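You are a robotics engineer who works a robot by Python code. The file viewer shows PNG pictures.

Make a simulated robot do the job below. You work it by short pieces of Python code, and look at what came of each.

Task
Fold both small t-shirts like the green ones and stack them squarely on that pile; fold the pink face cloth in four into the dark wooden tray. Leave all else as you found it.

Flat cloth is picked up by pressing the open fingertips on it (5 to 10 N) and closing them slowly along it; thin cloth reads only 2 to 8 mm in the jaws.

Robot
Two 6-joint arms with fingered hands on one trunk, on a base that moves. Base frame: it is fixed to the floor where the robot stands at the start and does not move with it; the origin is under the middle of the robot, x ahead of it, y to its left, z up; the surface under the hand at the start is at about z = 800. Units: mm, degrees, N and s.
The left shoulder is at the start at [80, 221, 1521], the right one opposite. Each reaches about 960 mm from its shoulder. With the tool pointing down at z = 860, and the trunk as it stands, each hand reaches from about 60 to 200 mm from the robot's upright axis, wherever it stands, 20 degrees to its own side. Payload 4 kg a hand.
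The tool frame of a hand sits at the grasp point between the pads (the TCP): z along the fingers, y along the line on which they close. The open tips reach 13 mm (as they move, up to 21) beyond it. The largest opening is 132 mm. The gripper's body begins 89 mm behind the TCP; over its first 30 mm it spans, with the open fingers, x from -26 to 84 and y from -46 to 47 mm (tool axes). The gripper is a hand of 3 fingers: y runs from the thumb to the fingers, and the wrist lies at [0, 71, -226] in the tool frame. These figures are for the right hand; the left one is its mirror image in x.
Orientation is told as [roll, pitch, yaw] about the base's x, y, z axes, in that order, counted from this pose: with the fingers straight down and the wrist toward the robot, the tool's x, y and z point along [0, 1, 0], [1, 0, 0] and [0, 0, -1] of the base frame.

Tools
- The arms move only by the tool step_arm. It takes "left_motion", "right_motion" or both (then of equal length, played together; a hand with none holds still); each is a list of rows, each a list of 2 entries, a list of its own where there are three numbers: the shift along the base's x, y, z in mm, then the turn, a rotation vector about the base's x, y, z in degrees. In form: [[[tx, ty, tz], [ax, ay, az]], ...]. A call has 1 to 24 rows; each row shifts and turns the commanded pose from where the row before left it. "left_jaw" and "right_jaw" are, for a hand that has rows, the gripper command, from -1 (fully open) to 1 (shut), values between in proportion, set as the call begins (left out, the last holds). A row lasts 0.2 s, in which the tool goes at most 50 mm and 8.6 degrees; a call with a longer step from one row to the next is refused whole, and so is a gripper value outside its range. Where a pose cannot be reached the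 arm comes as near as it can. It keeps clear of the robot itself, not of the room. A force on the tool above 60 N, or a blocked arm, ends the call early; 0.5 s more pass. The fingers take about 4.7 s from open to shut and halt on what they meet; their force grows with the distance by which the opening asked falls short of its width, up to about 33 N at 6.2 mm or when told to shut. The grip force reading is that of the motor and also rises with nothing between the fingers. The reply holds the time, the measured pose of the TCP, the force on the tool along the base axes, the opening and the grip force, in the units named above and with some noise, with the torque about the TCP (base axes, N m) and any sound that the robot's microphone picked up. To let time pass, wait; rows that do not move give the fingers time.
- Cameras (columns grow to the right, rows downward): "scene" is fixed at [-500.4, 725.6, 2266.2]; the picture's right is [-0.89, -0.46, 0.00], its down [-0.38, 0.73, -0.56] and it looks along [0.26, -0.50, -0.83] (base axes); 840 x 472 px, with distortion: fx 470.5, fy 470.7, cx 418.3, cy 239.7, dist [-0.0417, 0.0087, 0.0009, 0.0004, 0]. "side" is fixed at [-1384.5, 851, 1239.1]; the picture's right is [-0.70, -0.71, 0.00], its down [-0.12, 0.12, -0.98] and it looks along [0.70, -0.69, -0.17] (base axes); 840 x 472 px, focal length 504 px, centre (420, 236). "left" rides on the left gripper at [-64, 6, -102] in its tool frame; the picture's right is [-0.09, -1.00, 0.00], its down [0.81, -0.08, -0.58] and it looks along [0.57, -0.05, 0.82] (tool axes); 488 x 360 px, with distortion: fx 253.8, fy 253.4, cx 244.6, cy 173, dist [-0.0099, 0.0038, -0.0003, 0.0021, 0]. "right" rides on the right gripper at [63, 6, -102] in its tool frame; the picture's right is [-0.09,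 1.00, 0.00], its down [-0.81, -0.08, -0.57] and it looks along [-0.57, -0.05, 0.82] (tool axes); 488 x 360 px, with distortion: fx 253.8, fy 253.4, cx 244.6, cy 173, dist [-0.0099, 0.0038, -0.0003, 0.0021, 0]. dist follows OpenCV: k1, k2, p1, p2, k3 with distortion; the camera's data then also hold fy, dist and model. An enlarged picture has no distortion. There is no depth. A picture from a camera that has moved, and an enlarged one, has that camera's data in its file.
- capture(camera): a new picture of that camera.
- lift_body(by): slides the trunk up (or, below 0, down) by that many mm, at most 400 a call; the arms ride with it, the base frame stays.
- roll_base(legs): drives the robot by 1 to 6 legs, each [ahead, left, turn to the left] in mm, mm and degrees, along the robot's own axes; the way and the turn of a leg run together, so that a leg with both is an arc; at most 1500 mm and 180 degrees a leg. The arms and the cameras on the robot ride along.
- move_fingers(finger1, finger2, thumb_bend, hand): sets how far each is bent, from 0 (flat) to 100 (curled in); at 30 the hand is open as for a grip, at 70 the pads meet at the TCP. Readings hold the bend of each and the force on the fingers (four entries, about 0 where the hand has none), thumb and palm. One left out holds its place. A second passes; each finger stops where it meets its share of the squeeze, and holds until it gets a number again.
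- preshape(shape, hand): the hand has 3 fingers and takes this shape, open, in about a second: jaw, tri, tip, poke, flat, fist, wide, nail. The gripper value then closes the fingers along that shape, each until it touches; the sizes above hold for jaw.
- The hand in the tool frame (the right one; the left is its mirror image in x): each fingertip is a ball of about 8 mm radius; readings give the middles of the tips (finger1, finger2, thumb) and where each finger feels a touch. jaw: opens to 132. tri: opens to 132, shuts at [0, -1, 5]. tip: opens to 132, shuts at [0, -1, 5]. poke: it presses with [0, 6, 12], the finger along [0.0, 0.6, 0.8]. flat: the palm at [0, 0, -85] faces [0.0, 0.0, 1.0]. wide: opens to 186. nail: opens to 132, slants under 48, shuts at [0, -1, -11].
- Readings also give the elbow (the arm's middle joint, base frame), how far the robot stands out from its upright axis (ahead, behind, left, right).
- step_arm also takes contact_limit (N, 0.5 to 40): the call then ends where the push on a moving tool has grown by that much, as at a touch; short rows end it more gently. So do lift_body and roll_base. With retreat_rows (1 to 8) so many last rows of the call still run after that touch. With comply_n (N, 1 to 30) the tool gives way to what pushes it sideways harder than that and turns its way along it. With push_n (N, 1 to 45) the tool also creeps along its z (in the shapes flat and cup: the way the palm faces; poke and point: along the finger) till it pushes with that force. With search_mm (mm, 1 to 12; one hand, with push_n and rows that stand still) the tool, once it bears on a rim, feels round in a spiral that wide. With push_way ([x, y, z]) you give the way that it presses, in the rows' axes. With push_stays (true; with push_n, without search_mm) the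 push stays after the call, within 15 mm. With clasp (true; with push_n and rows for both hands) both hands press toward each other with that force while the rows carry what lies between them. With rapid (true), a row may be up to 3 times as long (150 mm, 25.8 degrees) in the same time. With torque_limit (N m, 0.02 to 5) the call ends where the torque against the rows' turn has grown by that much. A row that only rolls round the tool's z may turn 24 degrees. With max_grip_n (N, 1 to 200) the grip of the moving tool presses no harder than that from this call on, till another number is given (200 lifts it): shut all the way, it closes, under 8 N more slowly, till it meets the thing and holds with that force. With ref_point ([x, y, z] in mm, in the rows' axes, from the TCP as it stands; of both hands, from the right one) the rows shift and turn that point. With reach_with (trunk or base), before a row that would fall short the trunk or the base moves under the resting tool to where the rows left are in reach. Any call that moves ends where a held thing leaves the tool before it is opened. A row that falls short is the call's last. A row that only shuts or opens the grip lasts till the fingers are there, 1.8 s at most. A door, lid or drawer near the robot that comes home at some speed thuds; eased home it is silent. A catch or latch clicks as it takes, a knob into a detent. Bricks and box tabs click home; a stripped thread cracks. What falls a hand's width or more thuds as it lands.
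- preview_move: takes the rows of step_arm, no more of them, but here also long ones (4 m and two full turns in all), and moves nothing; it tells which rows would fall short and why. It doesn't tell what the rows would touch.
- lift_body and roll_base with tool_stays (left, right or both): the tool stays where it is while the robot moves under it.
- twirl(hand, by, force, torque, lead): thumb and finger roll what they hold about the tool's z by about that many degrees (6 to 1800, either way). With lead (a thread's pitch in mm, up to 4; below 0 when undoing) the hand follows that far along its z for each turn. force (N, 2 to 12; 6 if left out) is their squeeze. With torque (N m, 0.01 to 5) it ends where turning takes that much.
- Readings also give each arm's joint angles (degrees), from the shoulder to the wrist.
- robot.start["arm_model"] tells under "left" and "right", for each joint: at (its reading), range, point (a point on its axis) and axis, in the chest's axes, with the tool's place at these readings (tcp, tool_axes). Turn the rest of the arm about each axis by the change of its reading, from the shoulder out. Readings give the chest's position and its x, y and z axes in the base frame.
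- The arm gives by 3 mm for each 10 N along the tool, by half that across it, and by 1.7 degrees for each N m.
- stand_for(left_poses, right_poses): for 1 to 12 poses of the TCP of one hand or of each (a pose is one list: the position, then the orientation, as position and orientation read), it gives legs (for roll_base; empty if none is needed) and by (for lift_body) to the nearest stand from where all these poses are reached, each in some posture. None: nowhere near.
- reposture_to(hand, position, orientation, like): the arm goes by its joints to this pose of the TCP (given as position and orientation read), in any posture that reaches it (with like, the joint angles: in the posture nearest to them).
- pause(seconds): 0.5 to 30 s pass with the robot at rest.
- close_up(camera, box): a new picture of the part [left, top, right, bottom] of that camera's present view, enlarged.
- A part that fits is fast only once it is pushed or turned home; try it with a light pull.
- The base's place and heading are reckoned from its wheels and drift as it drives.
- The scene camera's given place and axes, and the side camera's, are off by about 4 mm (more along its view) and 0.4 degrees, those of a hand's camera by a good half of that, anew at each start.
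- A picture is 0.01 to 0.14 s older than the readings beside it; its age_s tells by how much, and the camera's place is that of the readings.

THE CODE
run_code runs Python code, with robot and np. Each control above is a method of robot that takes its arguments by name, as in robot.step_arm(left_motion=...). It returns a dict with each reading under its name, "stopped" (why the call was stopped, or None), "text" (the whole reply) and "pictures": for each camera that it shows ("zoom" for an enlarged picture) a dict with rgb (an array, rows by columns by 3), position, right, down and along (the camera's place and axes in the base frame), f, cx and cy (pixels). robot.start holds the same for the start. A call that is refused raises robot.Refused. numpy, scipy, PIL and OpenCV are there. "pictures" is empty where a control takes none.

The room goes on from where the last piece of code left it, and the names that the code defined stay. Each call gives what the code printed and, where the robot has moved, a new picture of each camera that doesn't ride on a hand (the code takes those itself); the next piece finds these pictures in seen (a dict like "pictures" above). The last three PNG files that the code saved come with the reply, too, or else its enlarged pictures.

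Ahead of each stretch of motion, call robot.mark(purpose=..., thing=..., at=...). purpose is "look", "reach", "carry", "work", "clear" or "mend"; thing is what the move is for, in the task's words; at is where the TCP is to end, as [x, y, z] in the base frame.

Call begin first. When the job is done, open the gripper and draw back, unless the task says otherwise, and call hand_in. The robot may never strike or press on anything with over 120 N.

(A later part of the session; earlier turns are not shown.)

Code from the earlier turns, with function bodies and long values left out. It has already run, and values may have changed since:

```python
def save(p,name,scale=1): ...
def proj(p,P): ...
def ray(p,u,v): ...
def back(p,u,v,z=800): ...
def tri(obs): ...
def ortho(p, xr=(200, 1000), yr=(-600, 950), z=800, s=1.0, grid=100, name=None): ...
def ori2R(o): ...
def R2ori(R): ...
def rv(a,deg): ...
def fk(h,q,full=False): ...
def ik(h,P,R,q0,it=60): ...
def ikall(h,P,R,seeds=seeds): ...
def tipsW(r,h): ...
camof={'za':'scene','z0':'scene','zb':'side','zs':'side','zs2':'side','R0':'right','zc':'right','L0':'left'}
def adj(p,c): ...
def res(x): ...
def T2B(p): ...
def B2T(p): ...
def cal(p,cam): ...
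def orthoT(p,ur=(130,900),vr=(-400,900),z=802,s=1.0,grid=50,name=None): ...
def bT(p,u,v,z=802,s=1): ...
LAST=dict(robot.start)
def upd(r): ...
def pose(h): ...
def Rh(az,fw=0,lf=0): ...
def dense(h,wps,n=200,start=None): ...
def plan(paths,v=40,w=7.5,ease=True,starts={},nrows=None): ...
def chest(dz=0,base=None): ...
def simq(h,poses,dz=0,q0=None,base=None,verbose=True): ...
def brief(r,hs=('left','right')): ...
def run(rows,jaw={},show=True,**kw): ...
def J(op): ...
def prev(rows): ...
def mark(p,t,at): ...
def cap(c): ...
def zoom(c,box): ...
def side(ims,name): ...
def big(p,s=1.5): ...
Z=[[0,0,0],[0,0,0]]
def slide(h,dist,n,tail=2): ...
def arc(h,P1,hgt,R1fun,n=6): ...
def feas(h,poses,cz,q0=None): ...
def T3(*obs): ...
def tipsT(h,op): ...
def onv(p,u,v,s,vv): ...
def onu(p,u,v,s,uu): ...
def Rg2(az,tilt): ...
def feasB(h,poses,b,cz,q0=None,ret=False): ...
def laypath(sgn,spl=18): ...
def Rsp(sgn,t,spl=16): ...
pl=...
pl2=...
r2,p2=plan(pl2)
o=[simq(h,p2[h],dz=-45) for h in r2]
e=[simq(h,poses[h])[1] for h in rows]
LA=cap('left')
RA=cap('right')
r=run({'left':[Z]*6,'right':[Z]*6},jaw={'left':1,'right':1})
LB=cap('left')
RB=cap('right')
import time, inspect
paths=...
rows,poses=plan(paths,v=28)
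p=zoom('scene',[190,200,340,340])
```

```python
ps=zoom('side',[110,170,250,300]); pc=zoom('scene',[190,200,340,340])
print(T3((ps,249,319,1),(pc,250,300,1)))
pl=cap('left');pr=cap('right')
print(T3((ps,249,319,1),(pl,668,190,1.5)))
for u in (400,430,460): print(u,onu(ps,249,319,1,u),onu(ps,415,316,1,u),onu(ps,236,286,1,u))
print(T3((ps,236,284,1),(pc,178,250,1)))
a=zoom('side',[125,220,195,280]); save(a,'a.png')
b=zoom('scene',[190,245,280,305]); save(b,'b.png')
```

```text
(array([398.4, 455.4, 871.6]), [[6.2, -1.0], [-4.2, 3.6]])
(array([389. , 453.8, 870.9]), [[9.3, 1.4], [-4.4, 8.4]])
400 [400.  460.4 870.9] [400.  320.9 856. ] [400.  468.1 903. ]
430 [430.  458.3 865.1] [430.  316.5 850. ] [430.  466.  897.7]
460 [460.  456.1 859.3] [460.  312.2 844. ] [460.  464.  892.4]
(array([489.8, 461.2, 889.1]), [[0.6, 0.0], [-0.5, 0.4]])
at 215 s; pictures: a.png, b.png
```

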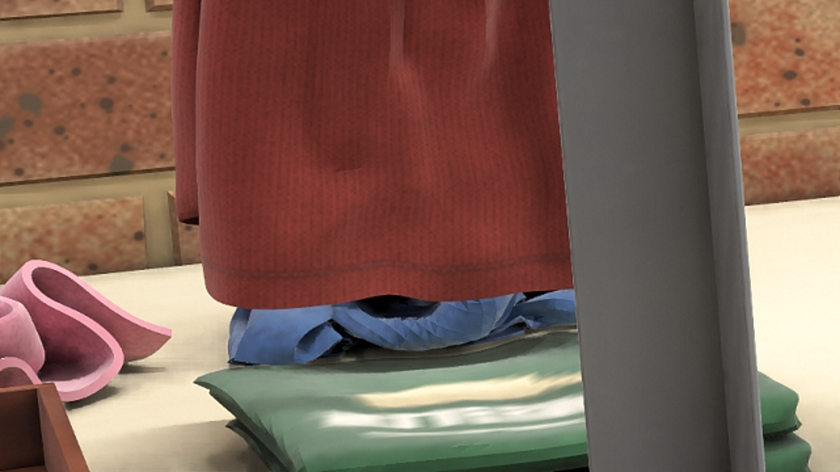

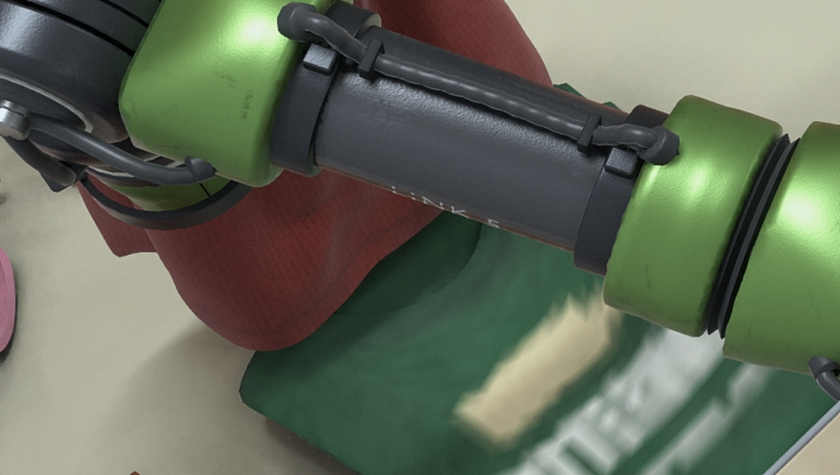

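```python
wp=[(445,365,1058,54),(402,364,1030,56),(322,362,966,62),(262,360,905,68),(236,359,880,70)]
paths={'left':[((u,v+61,z),Rsp(1,t)) for u,v,z,t in wp],'right':[((u,v-61,z),Rsp(-1,t)) for u,v,z,t in wp]}
rows,poses=plan(paths,v=20)
for h in rows: simq(h,poses[h])
prev(rows)
mark('carry','red t-shirt',(236,359,880))
run(rows)
p=zoom('side',[110,200,250,300]); save(p,'a.png',1)
p=zoom('scene',[190,230,320,340]); 
side([p,orthoT(p,(150,520),(200,520),z=865,s=1.3)],'b.png')
side([big(cap('left')),big(cap('right'))],'c.png')
```

```text
left err 0.2 margins [ 73.  59.  56. 135.  18. 102.] maxstep 5 q [ 34.  -7.   0.  81.  29. -59. -70.] | wrist u<=305 v 457..462 elbow u>=-172 v 240..318 z>=1158
right err 0.3 margins [ 46.  83.  49. 134.  28. 105.] maxstep 6 q [-61.  17.   0.  51. -30. -52.  67.] | wrist u<=309 v 236..258 elbow u>=-39 v -54..0 z>=1187
every row is in reach
left fingertips at the last pose, as now bent (base frame): [[309.0, 358.0, 886.0], [317.0, 380.0, 884.0], [305.0, 373.0, 868.0]]
right fingertips at the last pose, as now bent (base frame): [[289.0, 265.0, 886.0], [294.0, 241.0, 886.0], [284.0, 252.0, 868.0]]
t 221.7 stopped: None
  left [235.9 419.4 880.3] az -12 zdir [ 0.92 -0.21 -0.34] F [-1.1 -0.6 -2.4] open 0.6 grip 33.0 ff [0.1, 0.0, 0.0, 0.0, 0.0, 0.0]
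  right [236.2 297.2 880.4] az 19 zdir [ 0.89  0.3  -0.35] F [ 0.6  0.9 -0.1] open 0.0 grip 32.8 ff [0.0, 0.1, 0.0, 0.0, 0.1, 0.0]
at 223 s; pictures: scene, side, a.png, b.png, c.png
```

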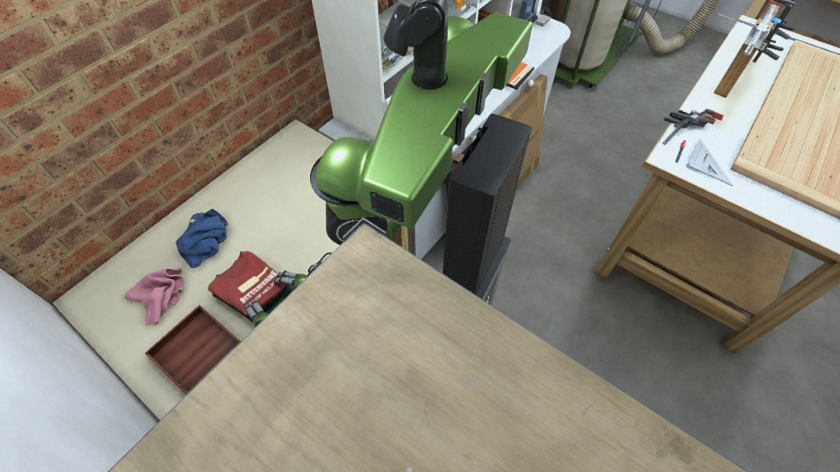

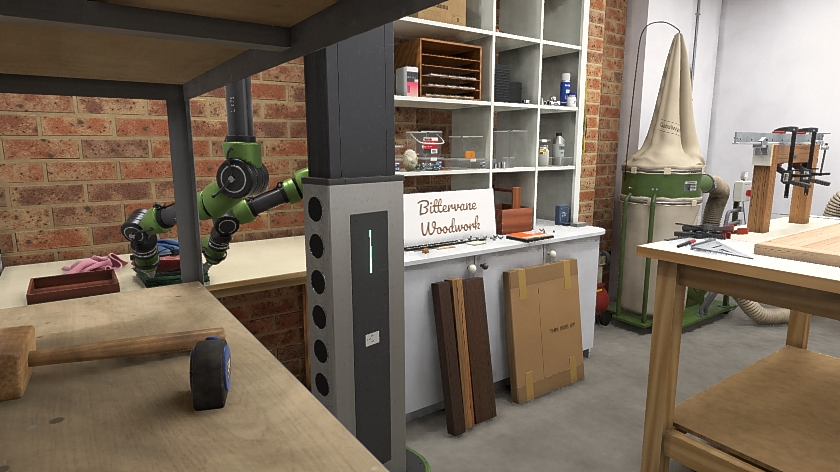

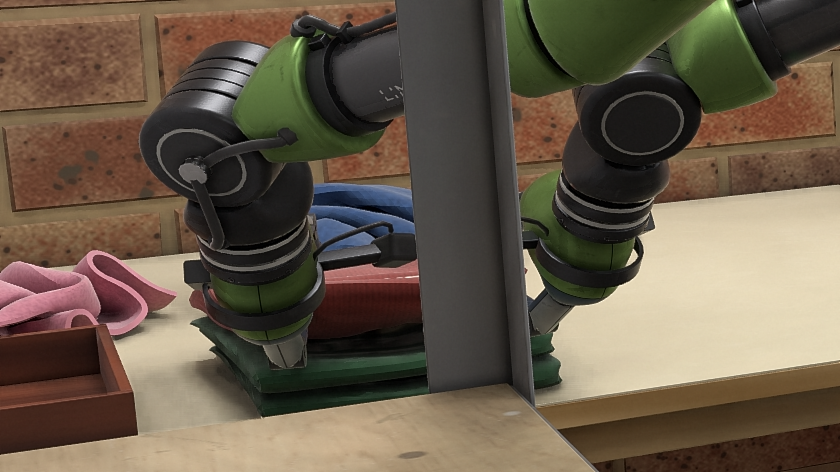

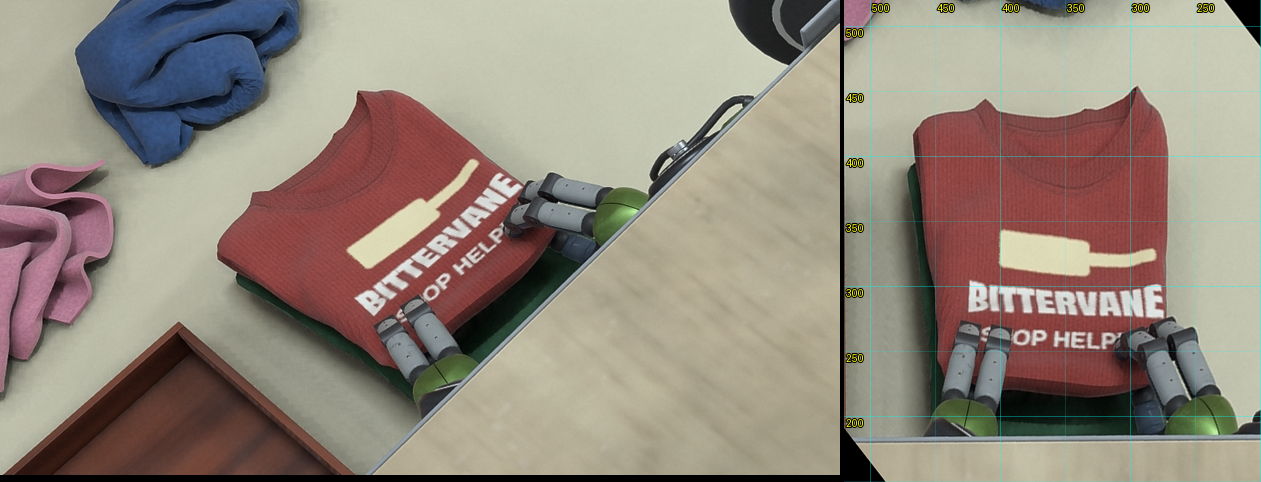

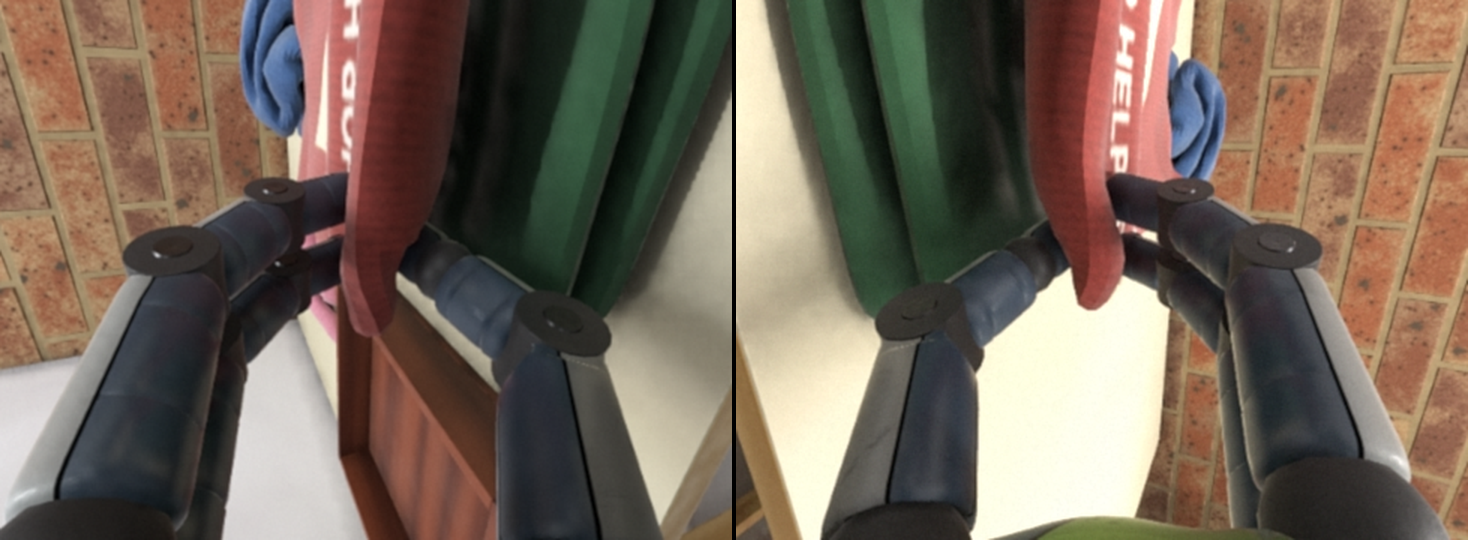

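```python
paths={'left':[((228,420,876),Rsp(1,70))],'right':[((226,298,876),Rsp(-1,70))]}
rows,poses=plan(paths,v=10)
mark('carry','red t-shirt',(227,359,876))
run(rows)
mark('clear','red t-shirt',(150,359,885))
run({'left':[Z],'right':[Z]},jaw={'left':J(42),'right':J(42)})
paths={'left':[((195,427,877),Rsp(1,70)),((150,436,890),Rsp(1,66))],'right':[((193,288,877),Rsp(-1,70)),((150,274,890),Rsp(-1,66))]}
rows,poses=plan(paths,v=18)
for h in rows: simq(h,poses[h])
prev(rows)
```

```text
t 223.7 stopped: None
  left [227.9 420.1 876. ] az -14 zdir [ 0.92 -0.22 -0.34] F [-1.5 -0.5 -2. ] open 0.6 grip 33.0 ff [0.0, 0.0, 0.0, 0.0, 0.0, 0.0]
  right [225.8 298.2 875.7] az 19 zdir [ 0.89  0.3  -0.34] F [1.3 0.2 0.1] open 0.0 grip 33.4 ff [0.0, 0.0, 0.0, 0.0, 0.0, 0.0]
t 225.2 stopped: None
  left [228.5 420.4 877.5] az -14 zdir [ 0.92 -0.21 -0.34] F [-1.1 -0.4  3.1] open 43.2 grip 0.0 ff [0.1, 0.0, 0.0, 0.0, 5.2, 0.0]
  right [225.5 298.1 876. ] az 19 zdir [ 0.89  0.31 -0.34] F [ 0.6 -0.1  0.6] open 41.9 grip 0.0 ff [0.0, 0.1, 0.1, 0.1, 1.3, 0.1]
left err 0.5 margins [ 59.  52.  57. 134.  45.  93.] maxstep 3 q [ 48. -14.   0.  90.  26. -70. -79.] | wrist u<=36 v 464..475 elbow u>=-194 v 201..234 z>=1159
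right err 0.4 margins [ 37.  74.  49. 133.  51. 101.] maxstep 4 q [-70.   8.   0.  67. -25. -64.  70.] | wrist u<=39 v 216..234 elbow u>=-73 v -100..-53 z>=1170
every row is in reach
left fingertips at the last pose, as now bent (base frame): [[234.0, 386.0, 913.0], [243.0, 408.0, 913.0], [215.0, 407.0, 859.0]]
right fingertips at the last pose, as now bent (base frame): [[210.0, 259.0, 916.0], [214.0, 235.0, 915.0], [188.0, 243.0, 861.0]]
at 225 s; pictures: scene, side
```

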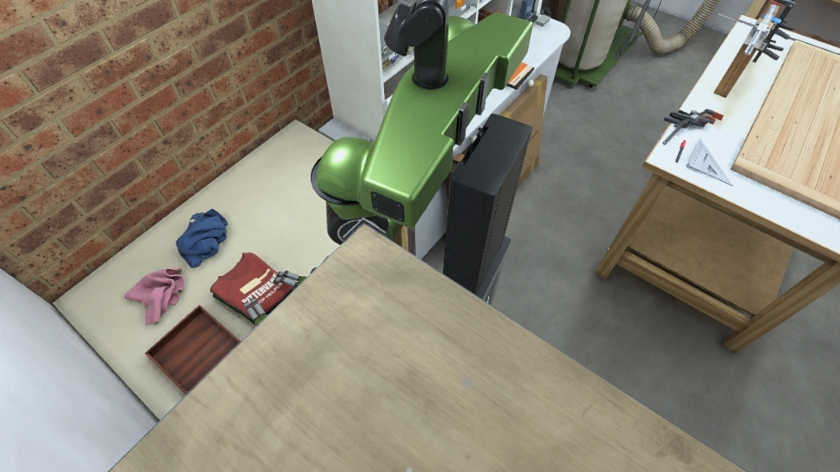

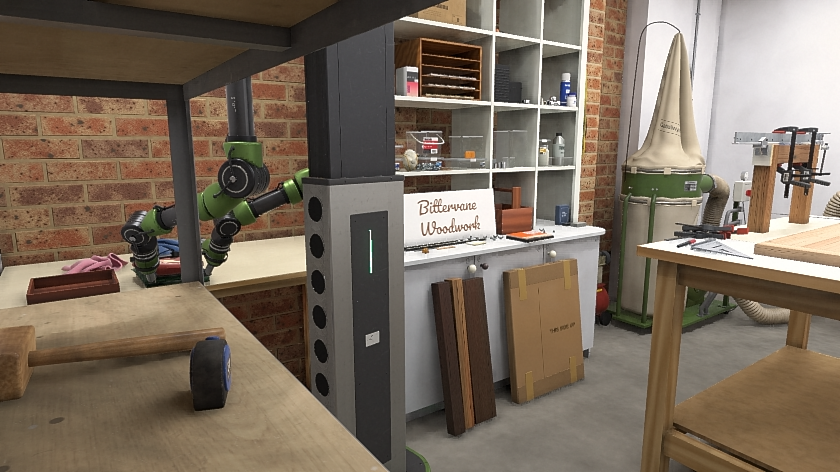

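```python
paths={'left':[((222,422,880.5),Rsp(1,70)),((195,427,880),Rsp(1,70)),((160,434,888),Rsp(1,67))],'right':[((220,296,878.5),Rsp(-1,70)),((193,288,878),Rsp(-1,70)),((160,277,888),Rsp(-1,67))]}
rows,poses=plan(paths,v=16)
run(rows)
p=zoom('side',[110,200,250,300]); save(p,'a.png',1)
p=zoom('scene',[190,230,320,340]); 
side([p,orthoT(p,(150,520),(200,520),z=865,s=1.3)],'b.png')
p=zoom('scene',[165,200,245,275]); save(p,'c.png',1.5)
```

```text
t 227.3 stopped: None
  left [159.8 433.8 886.9] az -12 zdir [ 0.9  -0.21 -0.4 ] F [-1.3 -0.  -2.2] open 43.0 grip 0.0 ff [0.0, 0.0, 0.1, 0.1, 0.0, 0.0]
  right [160.2 276.6 888.6] az 19 zdir [ 0.87  0.3  -0.38] F [ 0.7 -0.6 -0.4] open 42.0 grip 0.1 ff [0.1, 0.0, 0.0, 0.1, 0.0, 0.0]
at 227 s; pictures: scene, side, a.png, b.png, c.png
```

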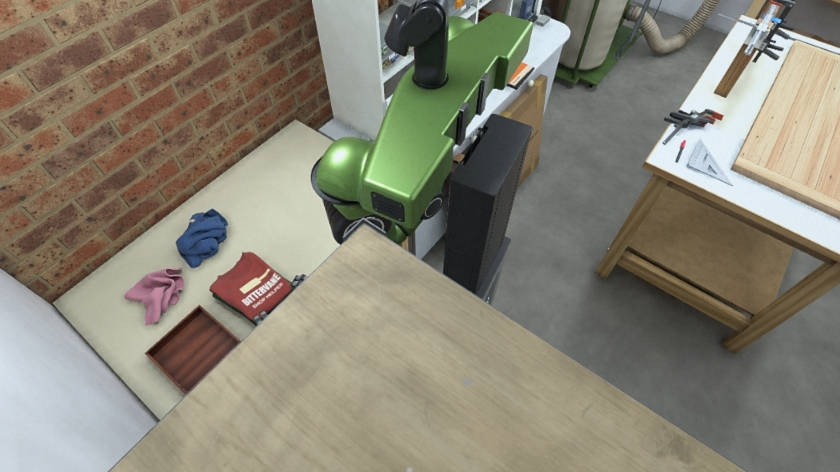

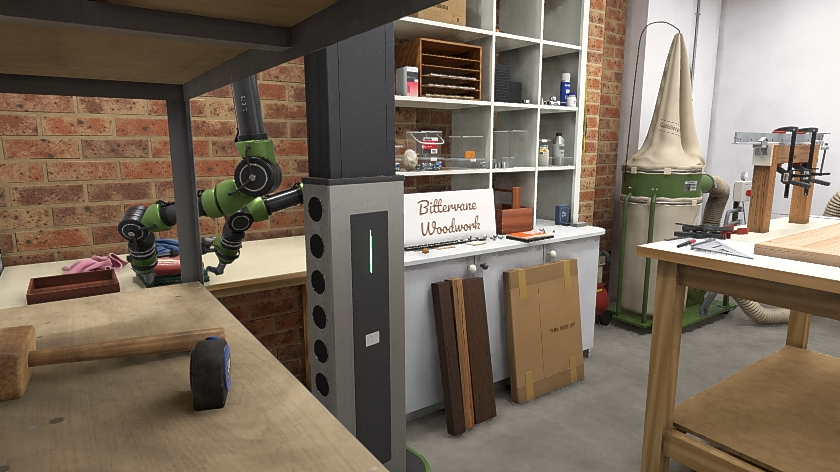

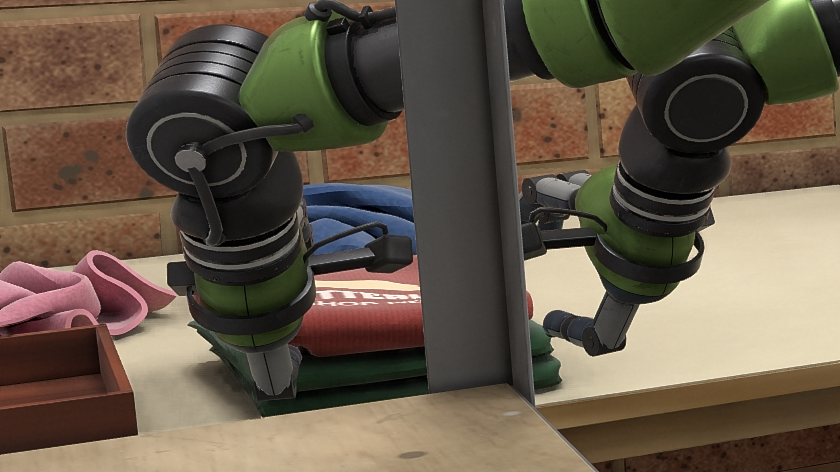

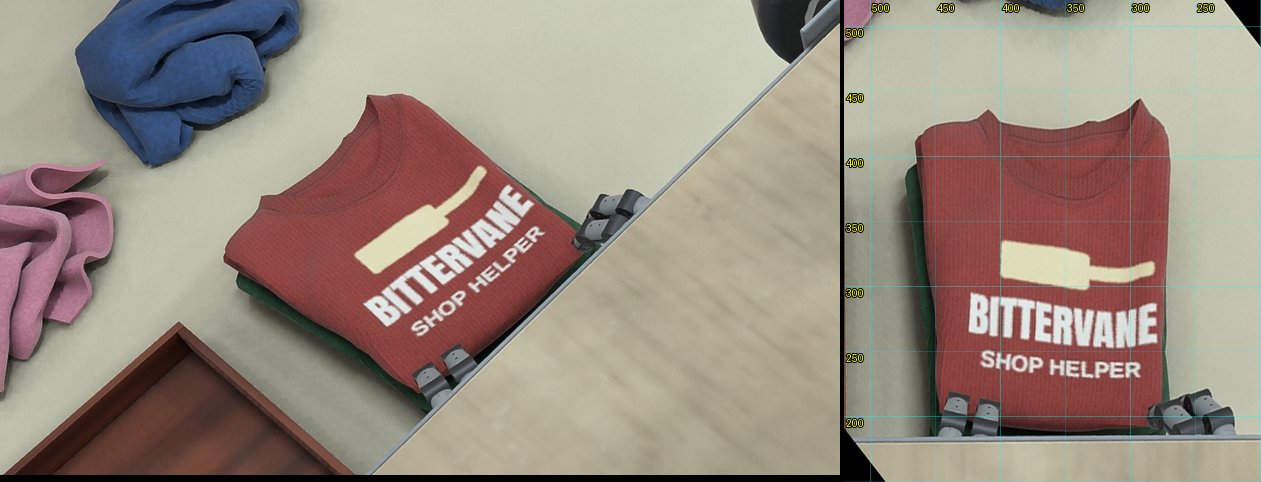

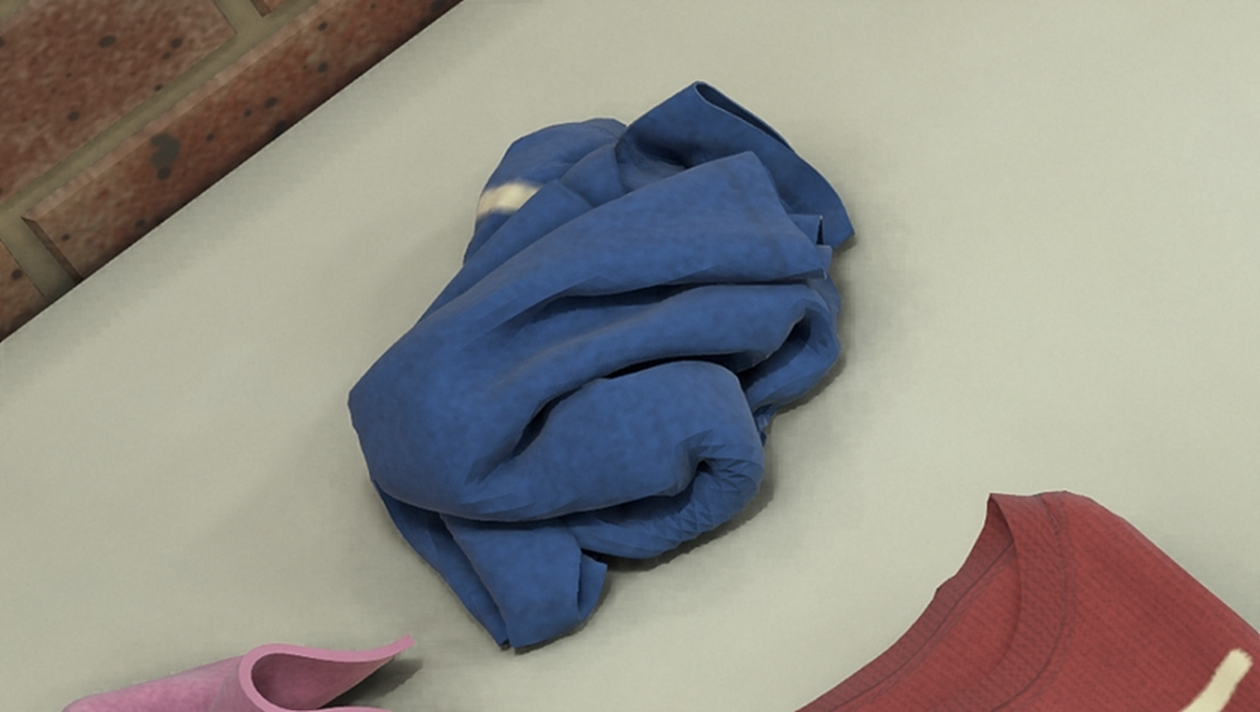

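```python
print({k:v for k,v in LAST.items() if k not in('text',) and not k.startswith('left') and not k.startswith('right')})
print(LAST['text'])
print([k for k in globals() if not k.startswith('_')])
p=zoom('scene',[165,200,245,275]); 
orthoT(p,(520,830),(170,490),z=860,s=3,name='a.png')
p2=zoom('side',[145,225,195,265]); save(p2,'b.png')
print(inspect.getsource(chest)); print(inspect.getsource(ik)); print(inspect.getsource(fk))
```

```text
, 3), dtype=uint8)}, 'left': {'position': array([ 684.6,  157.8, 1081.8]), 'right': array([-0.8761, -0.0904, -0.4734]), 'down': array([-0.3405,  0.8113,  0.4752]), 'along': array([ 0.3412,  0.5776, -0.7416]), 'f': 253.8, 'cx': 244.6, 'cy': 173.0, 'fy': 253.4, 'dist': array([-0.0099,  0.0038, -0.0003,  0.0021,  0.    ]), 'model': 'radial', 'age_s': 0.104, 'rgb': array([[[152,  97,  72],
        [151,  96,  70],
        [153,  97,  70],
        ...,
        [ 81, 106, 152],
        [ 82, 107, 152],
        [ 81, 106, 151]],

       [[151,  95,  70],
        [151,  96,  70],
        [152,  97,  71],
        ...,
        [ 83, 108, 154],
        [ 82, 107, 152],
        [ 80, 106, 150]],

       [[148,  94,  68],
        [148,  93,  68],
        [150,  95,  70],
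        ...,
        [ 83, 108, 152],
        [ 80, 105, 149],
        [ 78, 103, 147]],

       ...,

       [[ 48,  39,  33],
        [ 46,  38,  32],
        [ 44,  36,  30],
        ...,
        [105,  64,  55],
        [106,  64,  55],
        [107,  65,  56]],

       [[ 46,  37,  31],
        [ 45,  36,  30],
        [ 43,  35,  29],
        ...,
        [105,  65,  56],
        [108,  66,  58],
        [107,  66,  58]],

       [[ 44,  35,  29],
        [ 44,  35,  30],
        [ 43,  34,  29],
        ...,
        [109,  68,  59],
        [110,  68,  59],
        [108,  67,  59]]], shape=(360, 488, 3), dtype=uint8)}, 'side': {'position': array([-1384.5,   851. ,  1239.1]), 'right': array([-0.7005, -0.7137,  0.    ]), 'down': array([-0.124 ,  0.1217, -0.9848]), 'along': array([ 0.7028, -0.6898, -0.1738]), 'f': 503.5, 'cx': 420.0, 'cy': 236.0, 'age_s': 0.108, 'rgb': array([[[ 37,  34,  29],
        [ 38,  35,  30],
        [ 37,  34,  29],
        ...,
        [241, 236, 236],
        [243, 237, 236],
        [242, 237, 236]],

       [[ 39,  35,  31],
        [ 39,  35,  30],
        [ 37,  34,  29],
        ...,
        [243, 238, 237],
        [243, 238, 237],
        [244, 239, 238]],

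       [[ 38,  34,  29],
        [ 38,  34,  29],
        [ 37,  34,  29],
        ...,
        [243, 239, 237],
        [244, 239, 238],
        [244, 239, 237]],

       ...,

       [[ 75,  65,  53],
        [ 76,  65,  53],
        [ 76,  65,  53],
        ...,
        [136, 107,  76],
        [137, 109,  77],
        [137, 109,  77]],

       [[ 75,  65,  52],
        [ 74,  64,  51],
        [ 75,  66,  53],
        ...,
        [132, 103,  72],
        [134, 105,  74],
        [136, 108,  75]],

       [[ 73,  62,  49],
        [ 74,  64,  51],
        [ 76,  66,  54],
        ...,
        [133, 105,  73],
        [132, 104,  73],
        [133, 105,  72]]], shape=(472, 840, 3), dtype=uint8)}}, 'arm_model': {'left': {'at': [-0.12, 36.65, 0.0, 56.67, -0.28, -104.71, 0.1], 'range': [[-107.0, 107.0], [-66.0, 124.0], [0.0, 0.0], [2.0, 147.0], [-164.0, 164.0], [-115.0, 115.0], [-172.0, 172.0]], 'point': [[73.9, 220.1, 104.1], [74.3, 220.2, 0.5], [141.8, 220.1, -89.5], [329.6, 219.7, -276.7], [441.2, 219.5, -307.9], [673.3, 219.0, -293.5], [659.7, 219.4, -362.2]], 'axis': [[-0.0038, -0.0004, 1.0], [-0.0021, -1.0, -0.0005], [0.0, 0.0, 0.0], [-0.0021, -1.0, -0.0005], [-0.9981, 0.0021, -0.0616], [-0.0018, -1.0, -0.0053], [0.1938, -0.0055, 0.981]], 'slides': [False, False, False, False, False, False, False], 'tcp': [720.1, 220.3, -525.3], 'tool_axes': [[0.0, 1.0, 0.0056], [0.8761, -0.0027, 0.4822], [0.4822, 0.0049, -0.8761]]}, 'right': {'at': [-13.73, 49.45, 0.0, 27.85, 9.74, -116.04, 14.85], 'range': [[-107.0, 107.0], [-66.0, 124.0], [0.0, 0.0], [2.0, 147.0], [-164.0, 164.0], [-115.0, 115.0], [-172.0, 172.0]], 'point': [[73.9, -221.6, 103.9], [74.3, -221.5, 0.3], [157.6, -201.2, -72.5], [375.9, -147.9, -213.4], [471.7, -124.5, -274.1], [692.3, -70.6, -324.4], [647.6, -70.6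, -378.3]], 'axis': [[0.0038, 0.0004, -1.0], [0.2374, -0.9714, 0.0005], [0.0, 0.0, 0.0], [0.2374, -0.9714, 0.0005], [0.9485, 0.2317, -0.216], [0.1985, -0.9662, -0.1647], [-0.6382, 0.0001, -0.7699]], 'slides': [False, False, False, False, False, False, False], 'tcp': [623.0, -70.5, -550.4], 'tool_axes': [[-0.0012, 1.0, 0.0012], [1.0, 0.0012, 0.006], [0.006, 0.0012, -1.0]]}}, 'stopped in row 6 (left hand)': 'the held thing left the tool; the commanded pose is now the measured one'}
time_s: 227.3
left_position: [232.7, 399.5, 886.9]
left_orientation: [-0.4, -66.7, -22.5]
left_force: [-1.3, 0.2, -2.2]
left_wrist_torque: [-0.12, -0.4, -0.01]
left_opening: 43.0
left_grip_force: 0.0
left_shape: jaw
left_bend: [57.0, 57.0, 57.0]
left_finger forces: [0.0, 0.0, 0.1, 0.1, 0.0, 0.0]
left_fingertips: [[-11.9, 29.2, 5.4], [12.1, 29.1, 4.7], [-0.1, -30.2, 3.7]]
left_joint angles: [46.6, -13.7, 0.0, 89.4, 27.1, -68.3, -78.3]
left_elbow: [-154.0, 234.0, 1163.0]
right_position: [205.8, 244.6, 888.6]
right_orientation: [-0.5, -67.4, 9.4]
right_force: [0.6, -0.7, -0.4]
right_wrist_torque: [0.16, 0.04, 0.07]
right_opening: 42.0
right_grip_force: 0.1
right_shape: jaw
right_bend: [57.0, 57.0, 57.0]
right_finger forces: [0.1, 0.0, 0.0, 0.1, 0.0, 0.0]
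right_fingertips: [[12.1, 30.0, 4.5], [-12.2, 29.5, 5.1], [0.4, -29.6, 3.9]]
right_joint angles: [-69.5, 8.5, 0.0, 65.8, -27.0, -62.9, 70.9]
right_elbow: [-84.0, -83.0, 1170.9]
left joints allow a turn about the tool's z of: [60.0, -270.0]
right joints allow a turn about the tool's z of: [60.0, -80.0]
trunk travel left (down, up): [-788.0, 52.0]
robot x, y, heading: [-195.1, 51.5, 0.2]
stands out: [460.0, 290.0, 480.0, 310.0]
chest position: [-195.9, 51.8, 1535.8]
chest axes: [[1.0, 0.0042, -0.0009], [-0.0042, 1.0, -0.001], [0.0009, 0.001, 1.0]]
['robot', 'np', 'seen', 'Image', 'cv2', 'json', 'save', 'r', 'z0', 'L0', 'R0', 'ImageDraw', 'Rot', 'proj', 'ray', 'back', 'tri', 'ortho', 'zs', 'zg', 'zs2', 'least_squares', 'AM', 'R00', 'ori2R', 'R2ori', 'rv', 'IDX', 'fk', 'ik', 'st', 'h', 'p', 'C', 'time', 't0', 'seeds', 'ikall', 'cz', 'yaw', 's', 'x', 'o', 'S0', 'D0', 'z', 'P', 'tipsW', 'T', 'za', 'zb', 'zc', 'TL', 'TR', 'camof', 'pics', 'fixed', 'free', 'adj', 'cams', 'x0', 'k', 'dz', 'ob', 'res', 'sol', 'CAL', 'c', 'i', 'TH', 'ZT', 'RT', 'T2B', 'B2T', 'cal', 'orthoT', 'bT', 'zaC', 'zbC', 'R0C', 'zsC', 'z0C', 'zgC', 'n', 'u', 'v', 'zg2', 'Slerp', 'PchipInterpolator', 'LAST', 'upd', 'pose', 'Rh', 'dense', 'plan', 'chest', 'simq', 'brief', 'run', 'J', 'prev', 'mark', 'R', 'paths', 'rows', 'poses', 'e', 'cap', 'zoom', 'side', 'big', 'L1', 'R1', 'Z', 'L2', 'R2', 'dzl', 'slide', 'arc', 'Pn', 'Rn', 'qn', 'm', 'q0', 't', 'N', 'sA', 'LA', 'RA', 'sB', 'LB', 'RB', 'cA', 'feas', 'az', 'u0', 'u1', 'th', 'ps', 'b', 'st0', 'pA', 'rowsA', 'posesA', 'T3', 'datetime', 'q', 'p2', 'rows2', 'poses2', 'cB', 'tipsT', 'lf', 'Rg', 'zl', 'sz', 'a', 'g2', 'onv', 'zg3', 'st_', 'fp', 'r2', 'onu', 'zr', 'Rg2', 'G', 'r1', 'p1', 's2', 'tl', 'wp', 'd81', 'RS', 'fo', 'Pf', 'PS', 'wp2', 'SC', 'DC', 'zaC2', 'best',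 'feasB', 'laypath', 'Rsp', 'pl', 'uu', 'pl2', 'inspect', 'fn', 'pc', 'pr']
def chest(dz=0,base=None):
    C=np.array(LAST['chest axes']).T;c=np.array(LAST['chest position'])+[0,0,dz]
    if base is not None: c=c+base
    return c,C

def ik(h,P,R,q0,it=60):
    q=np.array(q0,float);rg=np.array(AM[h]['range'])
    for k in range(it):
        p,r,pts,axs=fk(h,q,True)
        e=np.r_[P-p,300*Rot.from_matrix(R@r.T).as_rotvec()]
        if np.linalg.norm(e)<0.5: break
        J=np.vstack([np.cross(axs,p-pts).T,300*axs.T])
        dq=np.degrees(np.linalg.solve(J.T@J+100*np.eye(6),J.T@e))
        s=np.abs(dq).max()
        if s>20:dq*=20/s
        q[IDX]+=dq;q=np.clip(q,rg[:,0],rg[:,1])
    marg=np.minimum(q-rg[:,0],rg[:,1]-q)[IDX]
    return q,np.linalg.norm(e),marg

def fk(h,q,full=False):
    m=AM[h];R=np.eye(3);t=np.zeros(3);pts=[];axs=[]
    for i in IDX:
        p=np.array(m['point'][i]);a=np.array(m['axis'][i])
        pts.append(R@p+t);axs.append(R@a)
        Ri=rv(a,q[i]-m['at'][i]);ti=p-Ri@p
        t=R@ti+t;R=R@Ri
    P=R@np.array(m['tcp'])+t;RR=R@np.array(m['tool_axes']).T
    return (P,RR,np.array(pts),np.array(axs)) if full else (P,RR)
at 227 s; pictures: a.png, b.png
```

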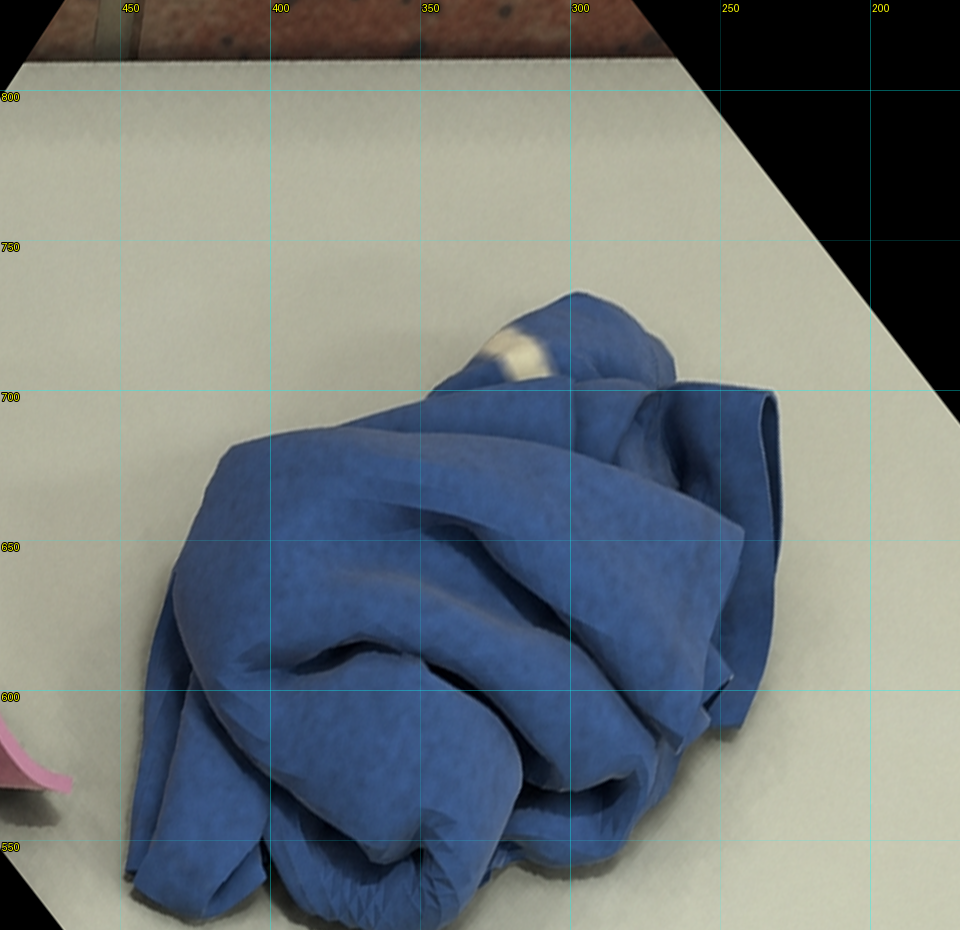

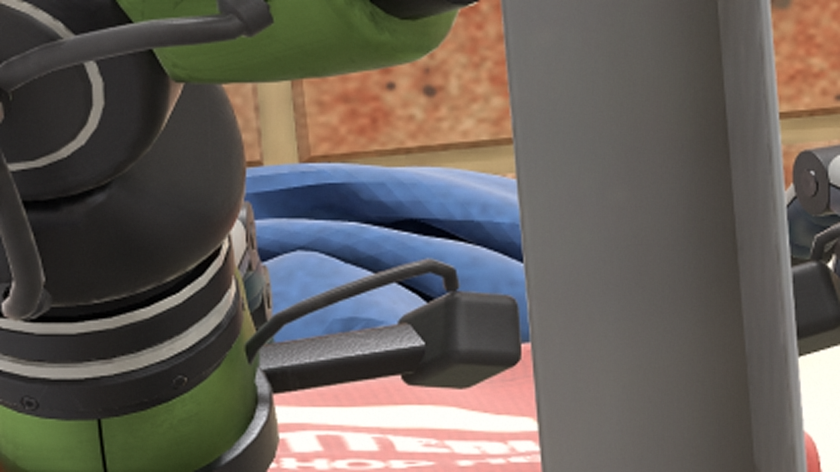

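```python
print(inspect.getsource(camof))
for b in ((0,17,10),(0,60,10),(0,60,20)):
  for cz in (1400,1450,1500):
    o=[]
    for h,P,R in (('right',(655,255,870),Rg2(70,55)),('right',(655,255,870),Rg2(90,60)),('right',(655,255,870),Rg2(50,55)),('left',(560,430,820),Rg2(-60,35)),('left',(560,430,820),Rg2(-70,0)),('left',(560,430,820),Rg2(0,50))):
        m=feasB(h,[(P,R)],b,cz); o.append(None if m is None else round(m))
    print(b,cz,o)
paths={'left':[((170,445,960),Rg2(-20,60)),((320,490,1070),Rg2(-45,40))],'right':[((170,260,960),Rg2(25,60)),((410,150,1070),Rg2(65,50))]}
rows,poses=plan(paths,v=45)
for h in rows: simq(h,poses[h])
prev(rows)
```

```text
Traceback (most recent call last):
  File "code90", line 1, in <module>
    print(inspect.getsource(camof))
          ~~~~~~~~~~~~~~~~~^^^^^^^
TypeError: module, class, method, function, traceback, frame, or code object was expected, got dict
at 227 s; pictures: none, as the robot has not moved
```

```python
for b in ((0,17,10),(0,60,10),(0,60,20)):
  for cz in (1400,1450,1500):
    o=[]
    for h,P,R in (('right',(655,255,870),Rg2(70,55)),('right',(655,255,870),Rg2(90,60)),('right',(655,255,870),Rg2(50,55)),('left',(560,430,820),Rg2(-60,35)),('left',(560,430,820),Rg2(-70,0)),('left',(560,430,820),Rg2(0,50))):
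        m=feasB(h,[(P,R)],b,cz); o.append(None if m is None else round(m))
    print(b,cz,o)
paths={'left':[((170,445,960),Rg2(-20,60)),((320,490,1070),Rg2(-45,40))],'right':[((170,260,960),Rg2(25,60)),((410,150,1070),Rg2(65,50))]}
rows,poses=plan(paths,v=45)
for h in rows: simq(h,poses[h])
prev(rows)
```

```text
(0, 17, 10) 1400 [30, 12, 37, 24, 21, 30]
(0, 17, 10) 1450 [16, None, 25, 27, 22, 39]
(0, 17, 10) 1500 [None, None, 7, 9, -2, 39]
(0, 60, 10) 1400 [35, 22, 35, 22, 17, 30]
(0, 60, 10) 1450 [25, 3, 34, 31, 25, 38]
(0, 60, 10) 1500 [7, None, 20, 18, 5, 43]
(0, 60, 20) 1400 [31, 33, 32, 26, 21, 32]
(0, 60, 20) 1450 [39, 24, 41, 20, 3, 40]
(0, 60, 20) 1500 [26, 4, 34, -10, None, 33]
left err 0.0 margins [ 61.  53.  41. 139.   5.  91.] maxstep 9 q [  26.   24.    0.   85.   -0. -110.  -81.] | wrist u<=255 v 480..554 elbow u>=-193 v 207..357 z>=1159
right err 0.1 margins [ 39.  65.  41. 141.  14. 107.] maxstep 12 q [ -16.   19.    0.   89.    6. -101.  -37.] | wrist u<=356 v 34..212 elbow u>=-74 v -159..-109 z>=1160
every row is in reach
left fingertips at the last pose, as now bent (base frame): [[405.0, 399.0, 1085.0], [425.0, 413.0, 1085.0], [389.0, 444.0, 1047.0]]
right fingertips at the last pose, as now bent (base frame): [[434.0, 103.0, 1089.0], [453.0, 89.0, 1089.0], [421.0, 64.0, 1044.0]]
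at 227 s; pictures: scene, side
```

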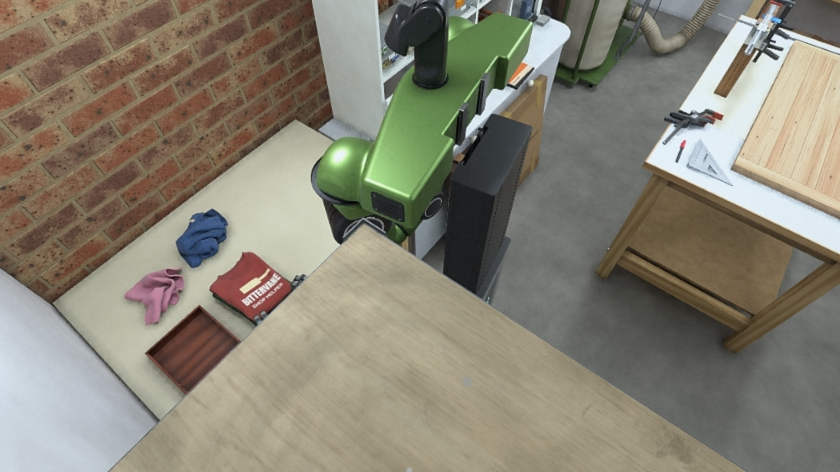

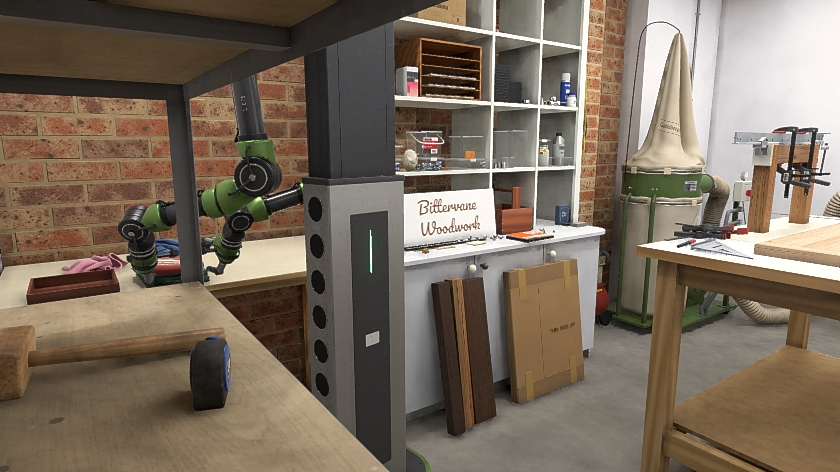

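```python
paths={'left':[((170,445,960),Rg2(-20,60)),((300,480,1065),Rg2(-45,45))],'right':[((170,260,960),Rg2(25,60)),((400,150,1065),Rg2(65,52))]}
rows,poses=plan(paths,v=45)
mark('reach','blue t-shirt',(601,163,965))
run(rows,jaw={'left':J(60),'right':J(60)})
p=zoom('side',[110,200,250,300]); save(p,'a.png',1); sB0=zoom('side',[135,225,205,270]); cB0=zoom('scene',[165,200,245,275])
r=upd(robot.roll_base(legs=[[200,-22,0]])); print(r['stopped'],r['robot x, y, heading'])
r=upd(robot.lift_body(by=-110)); brief(r); print(r['chest position'])
LB0=cap('left');RB0=cap('right')
side([big(LB0,1.7),big(RB0,1.7)],'c.png'); save(sB0,'b.png')
```

```text
t 230.1 stopped: None
  left [ 299.2  480.4 1064.9] az -45 zdir [ 0.5  -0.5  -0.71] F [-1.   0.4 -0.8] open 60.0 grip 0.0 ff [0.1, 0.0, 0.0, 0.0, 0.0, 0.0]
  right [ 399.4  150.7 1064.8] az 65 zdir [ 0.33  0.72 -0.62] F [ 0.2 -0.5 -0.4] open 59.4 grip 0.0 ff [0.0, 0.1, 0.0, 0.1, 0.1, 0.0]
None [6.0, 29.7, 0.1]
t 234.6 stopped: None
  left [504.4 495.5 955.5] az -45 zdir [ 0.5  -0.5  -0.71] F [-0.8  0.3 -1.1] open 60.0 grip 0.1 ff [0.0, 0.0, 0.0, 0.0, 0.1, 0.0]
  right [604.4 165.2 954.8] az 65 zdir [ 0.33  0.71 -0.62] F [ 0.6 -1.  -0.7] open 59.4 grip 0.1 ff [0.0, 0.0, 0.0, 0.0, 0.1, 0.0]
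[10.1, 31.0, 1426.3]
at 235 s; pictures: scene, side, a.png, c.png, b.png
```

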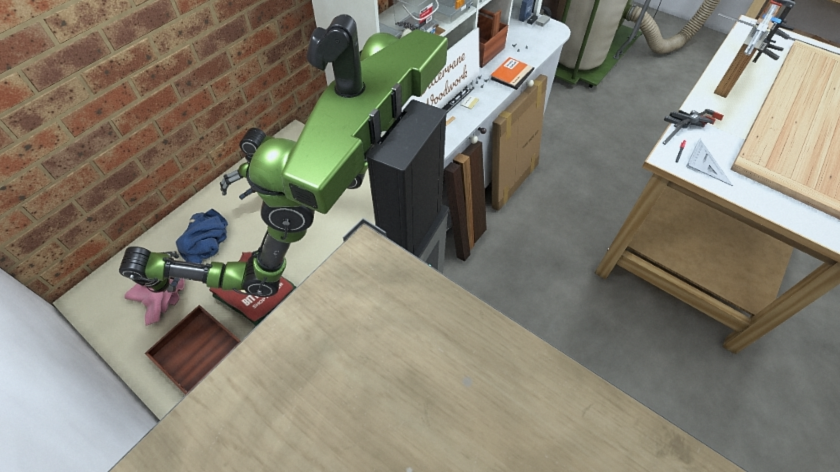

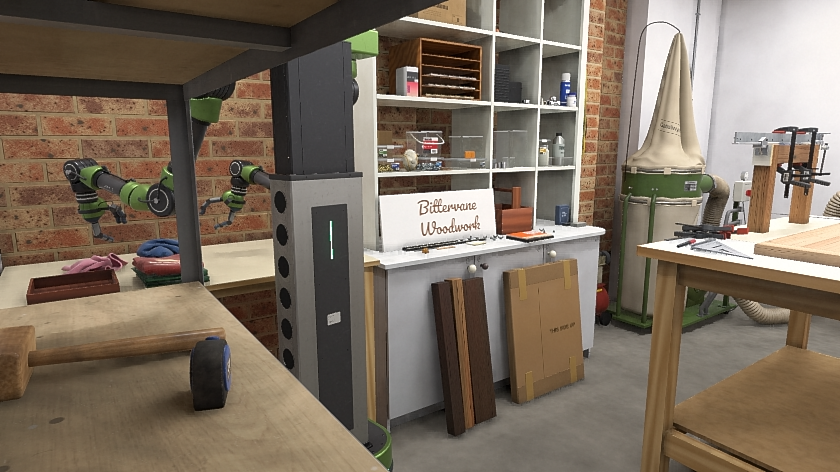

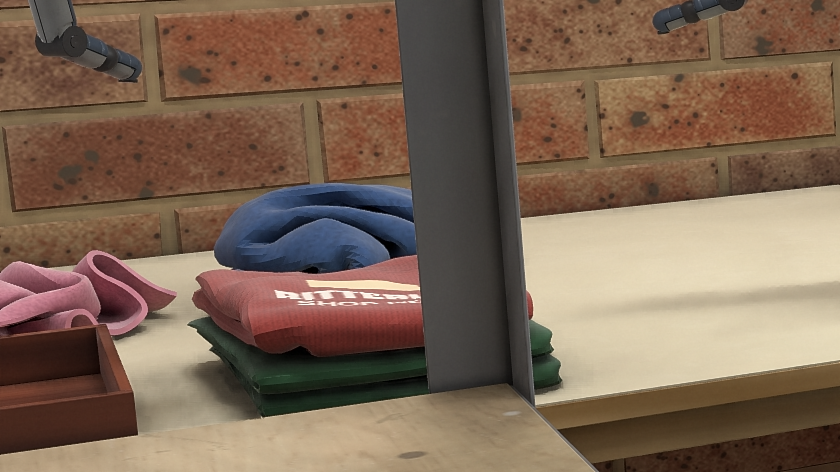

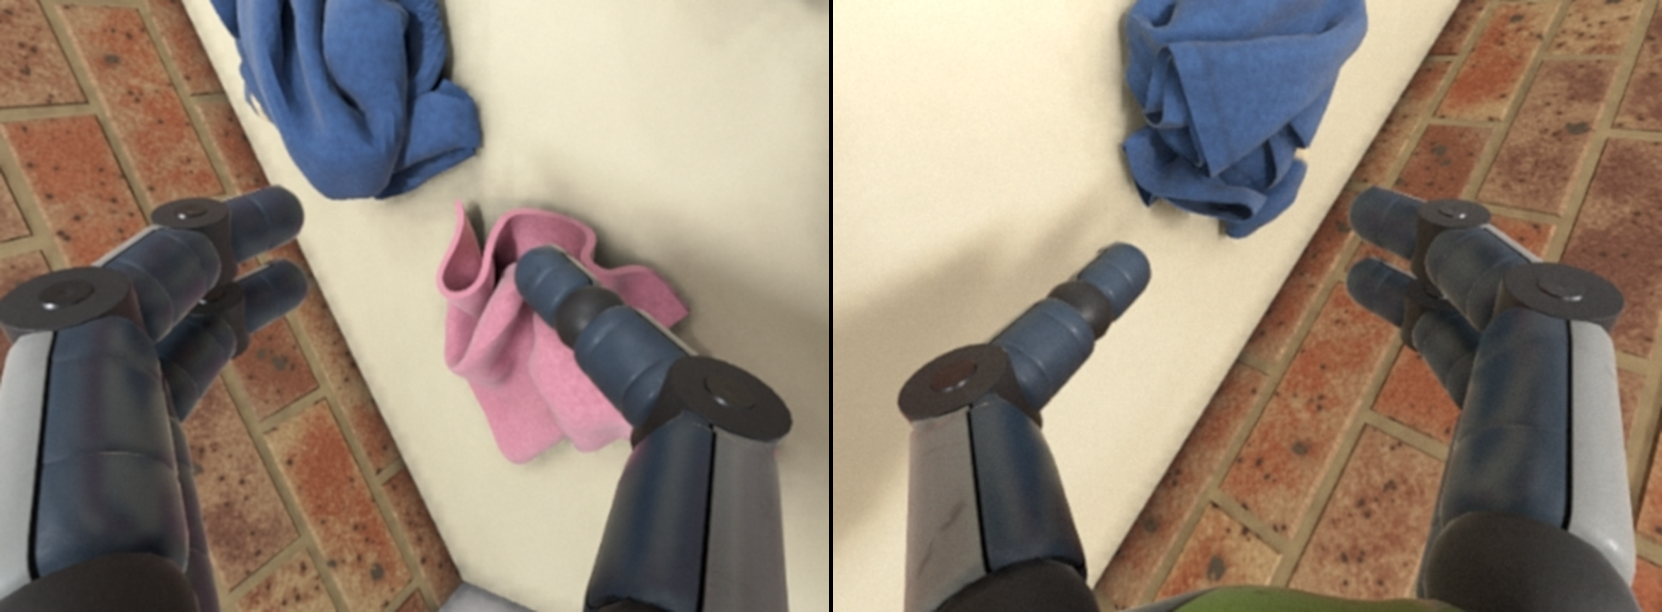

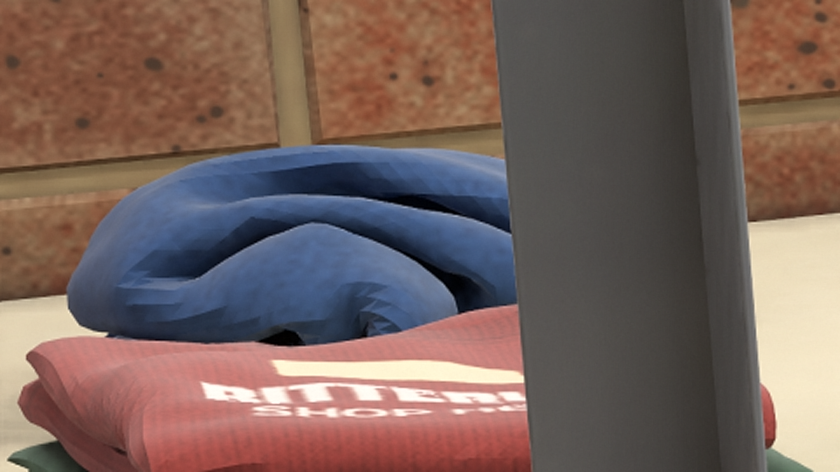

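```python
RBz=zoom('right',[150,0,330,150]); save(RBz,'a.png',2)
LBz=zoom('left',[120,0,300,130]); save(LBz,'b.png',2)
print(RBz['rgb'].shape,LBz['rgb'].shape)
cB1=zoom('scene',[170,203,235,272]); save(cB1,'c.png',2)
```

```text
(360, 488, 3) (360, 488, 3)
at 235 s; pictures: a.png, b.png, c.png
```

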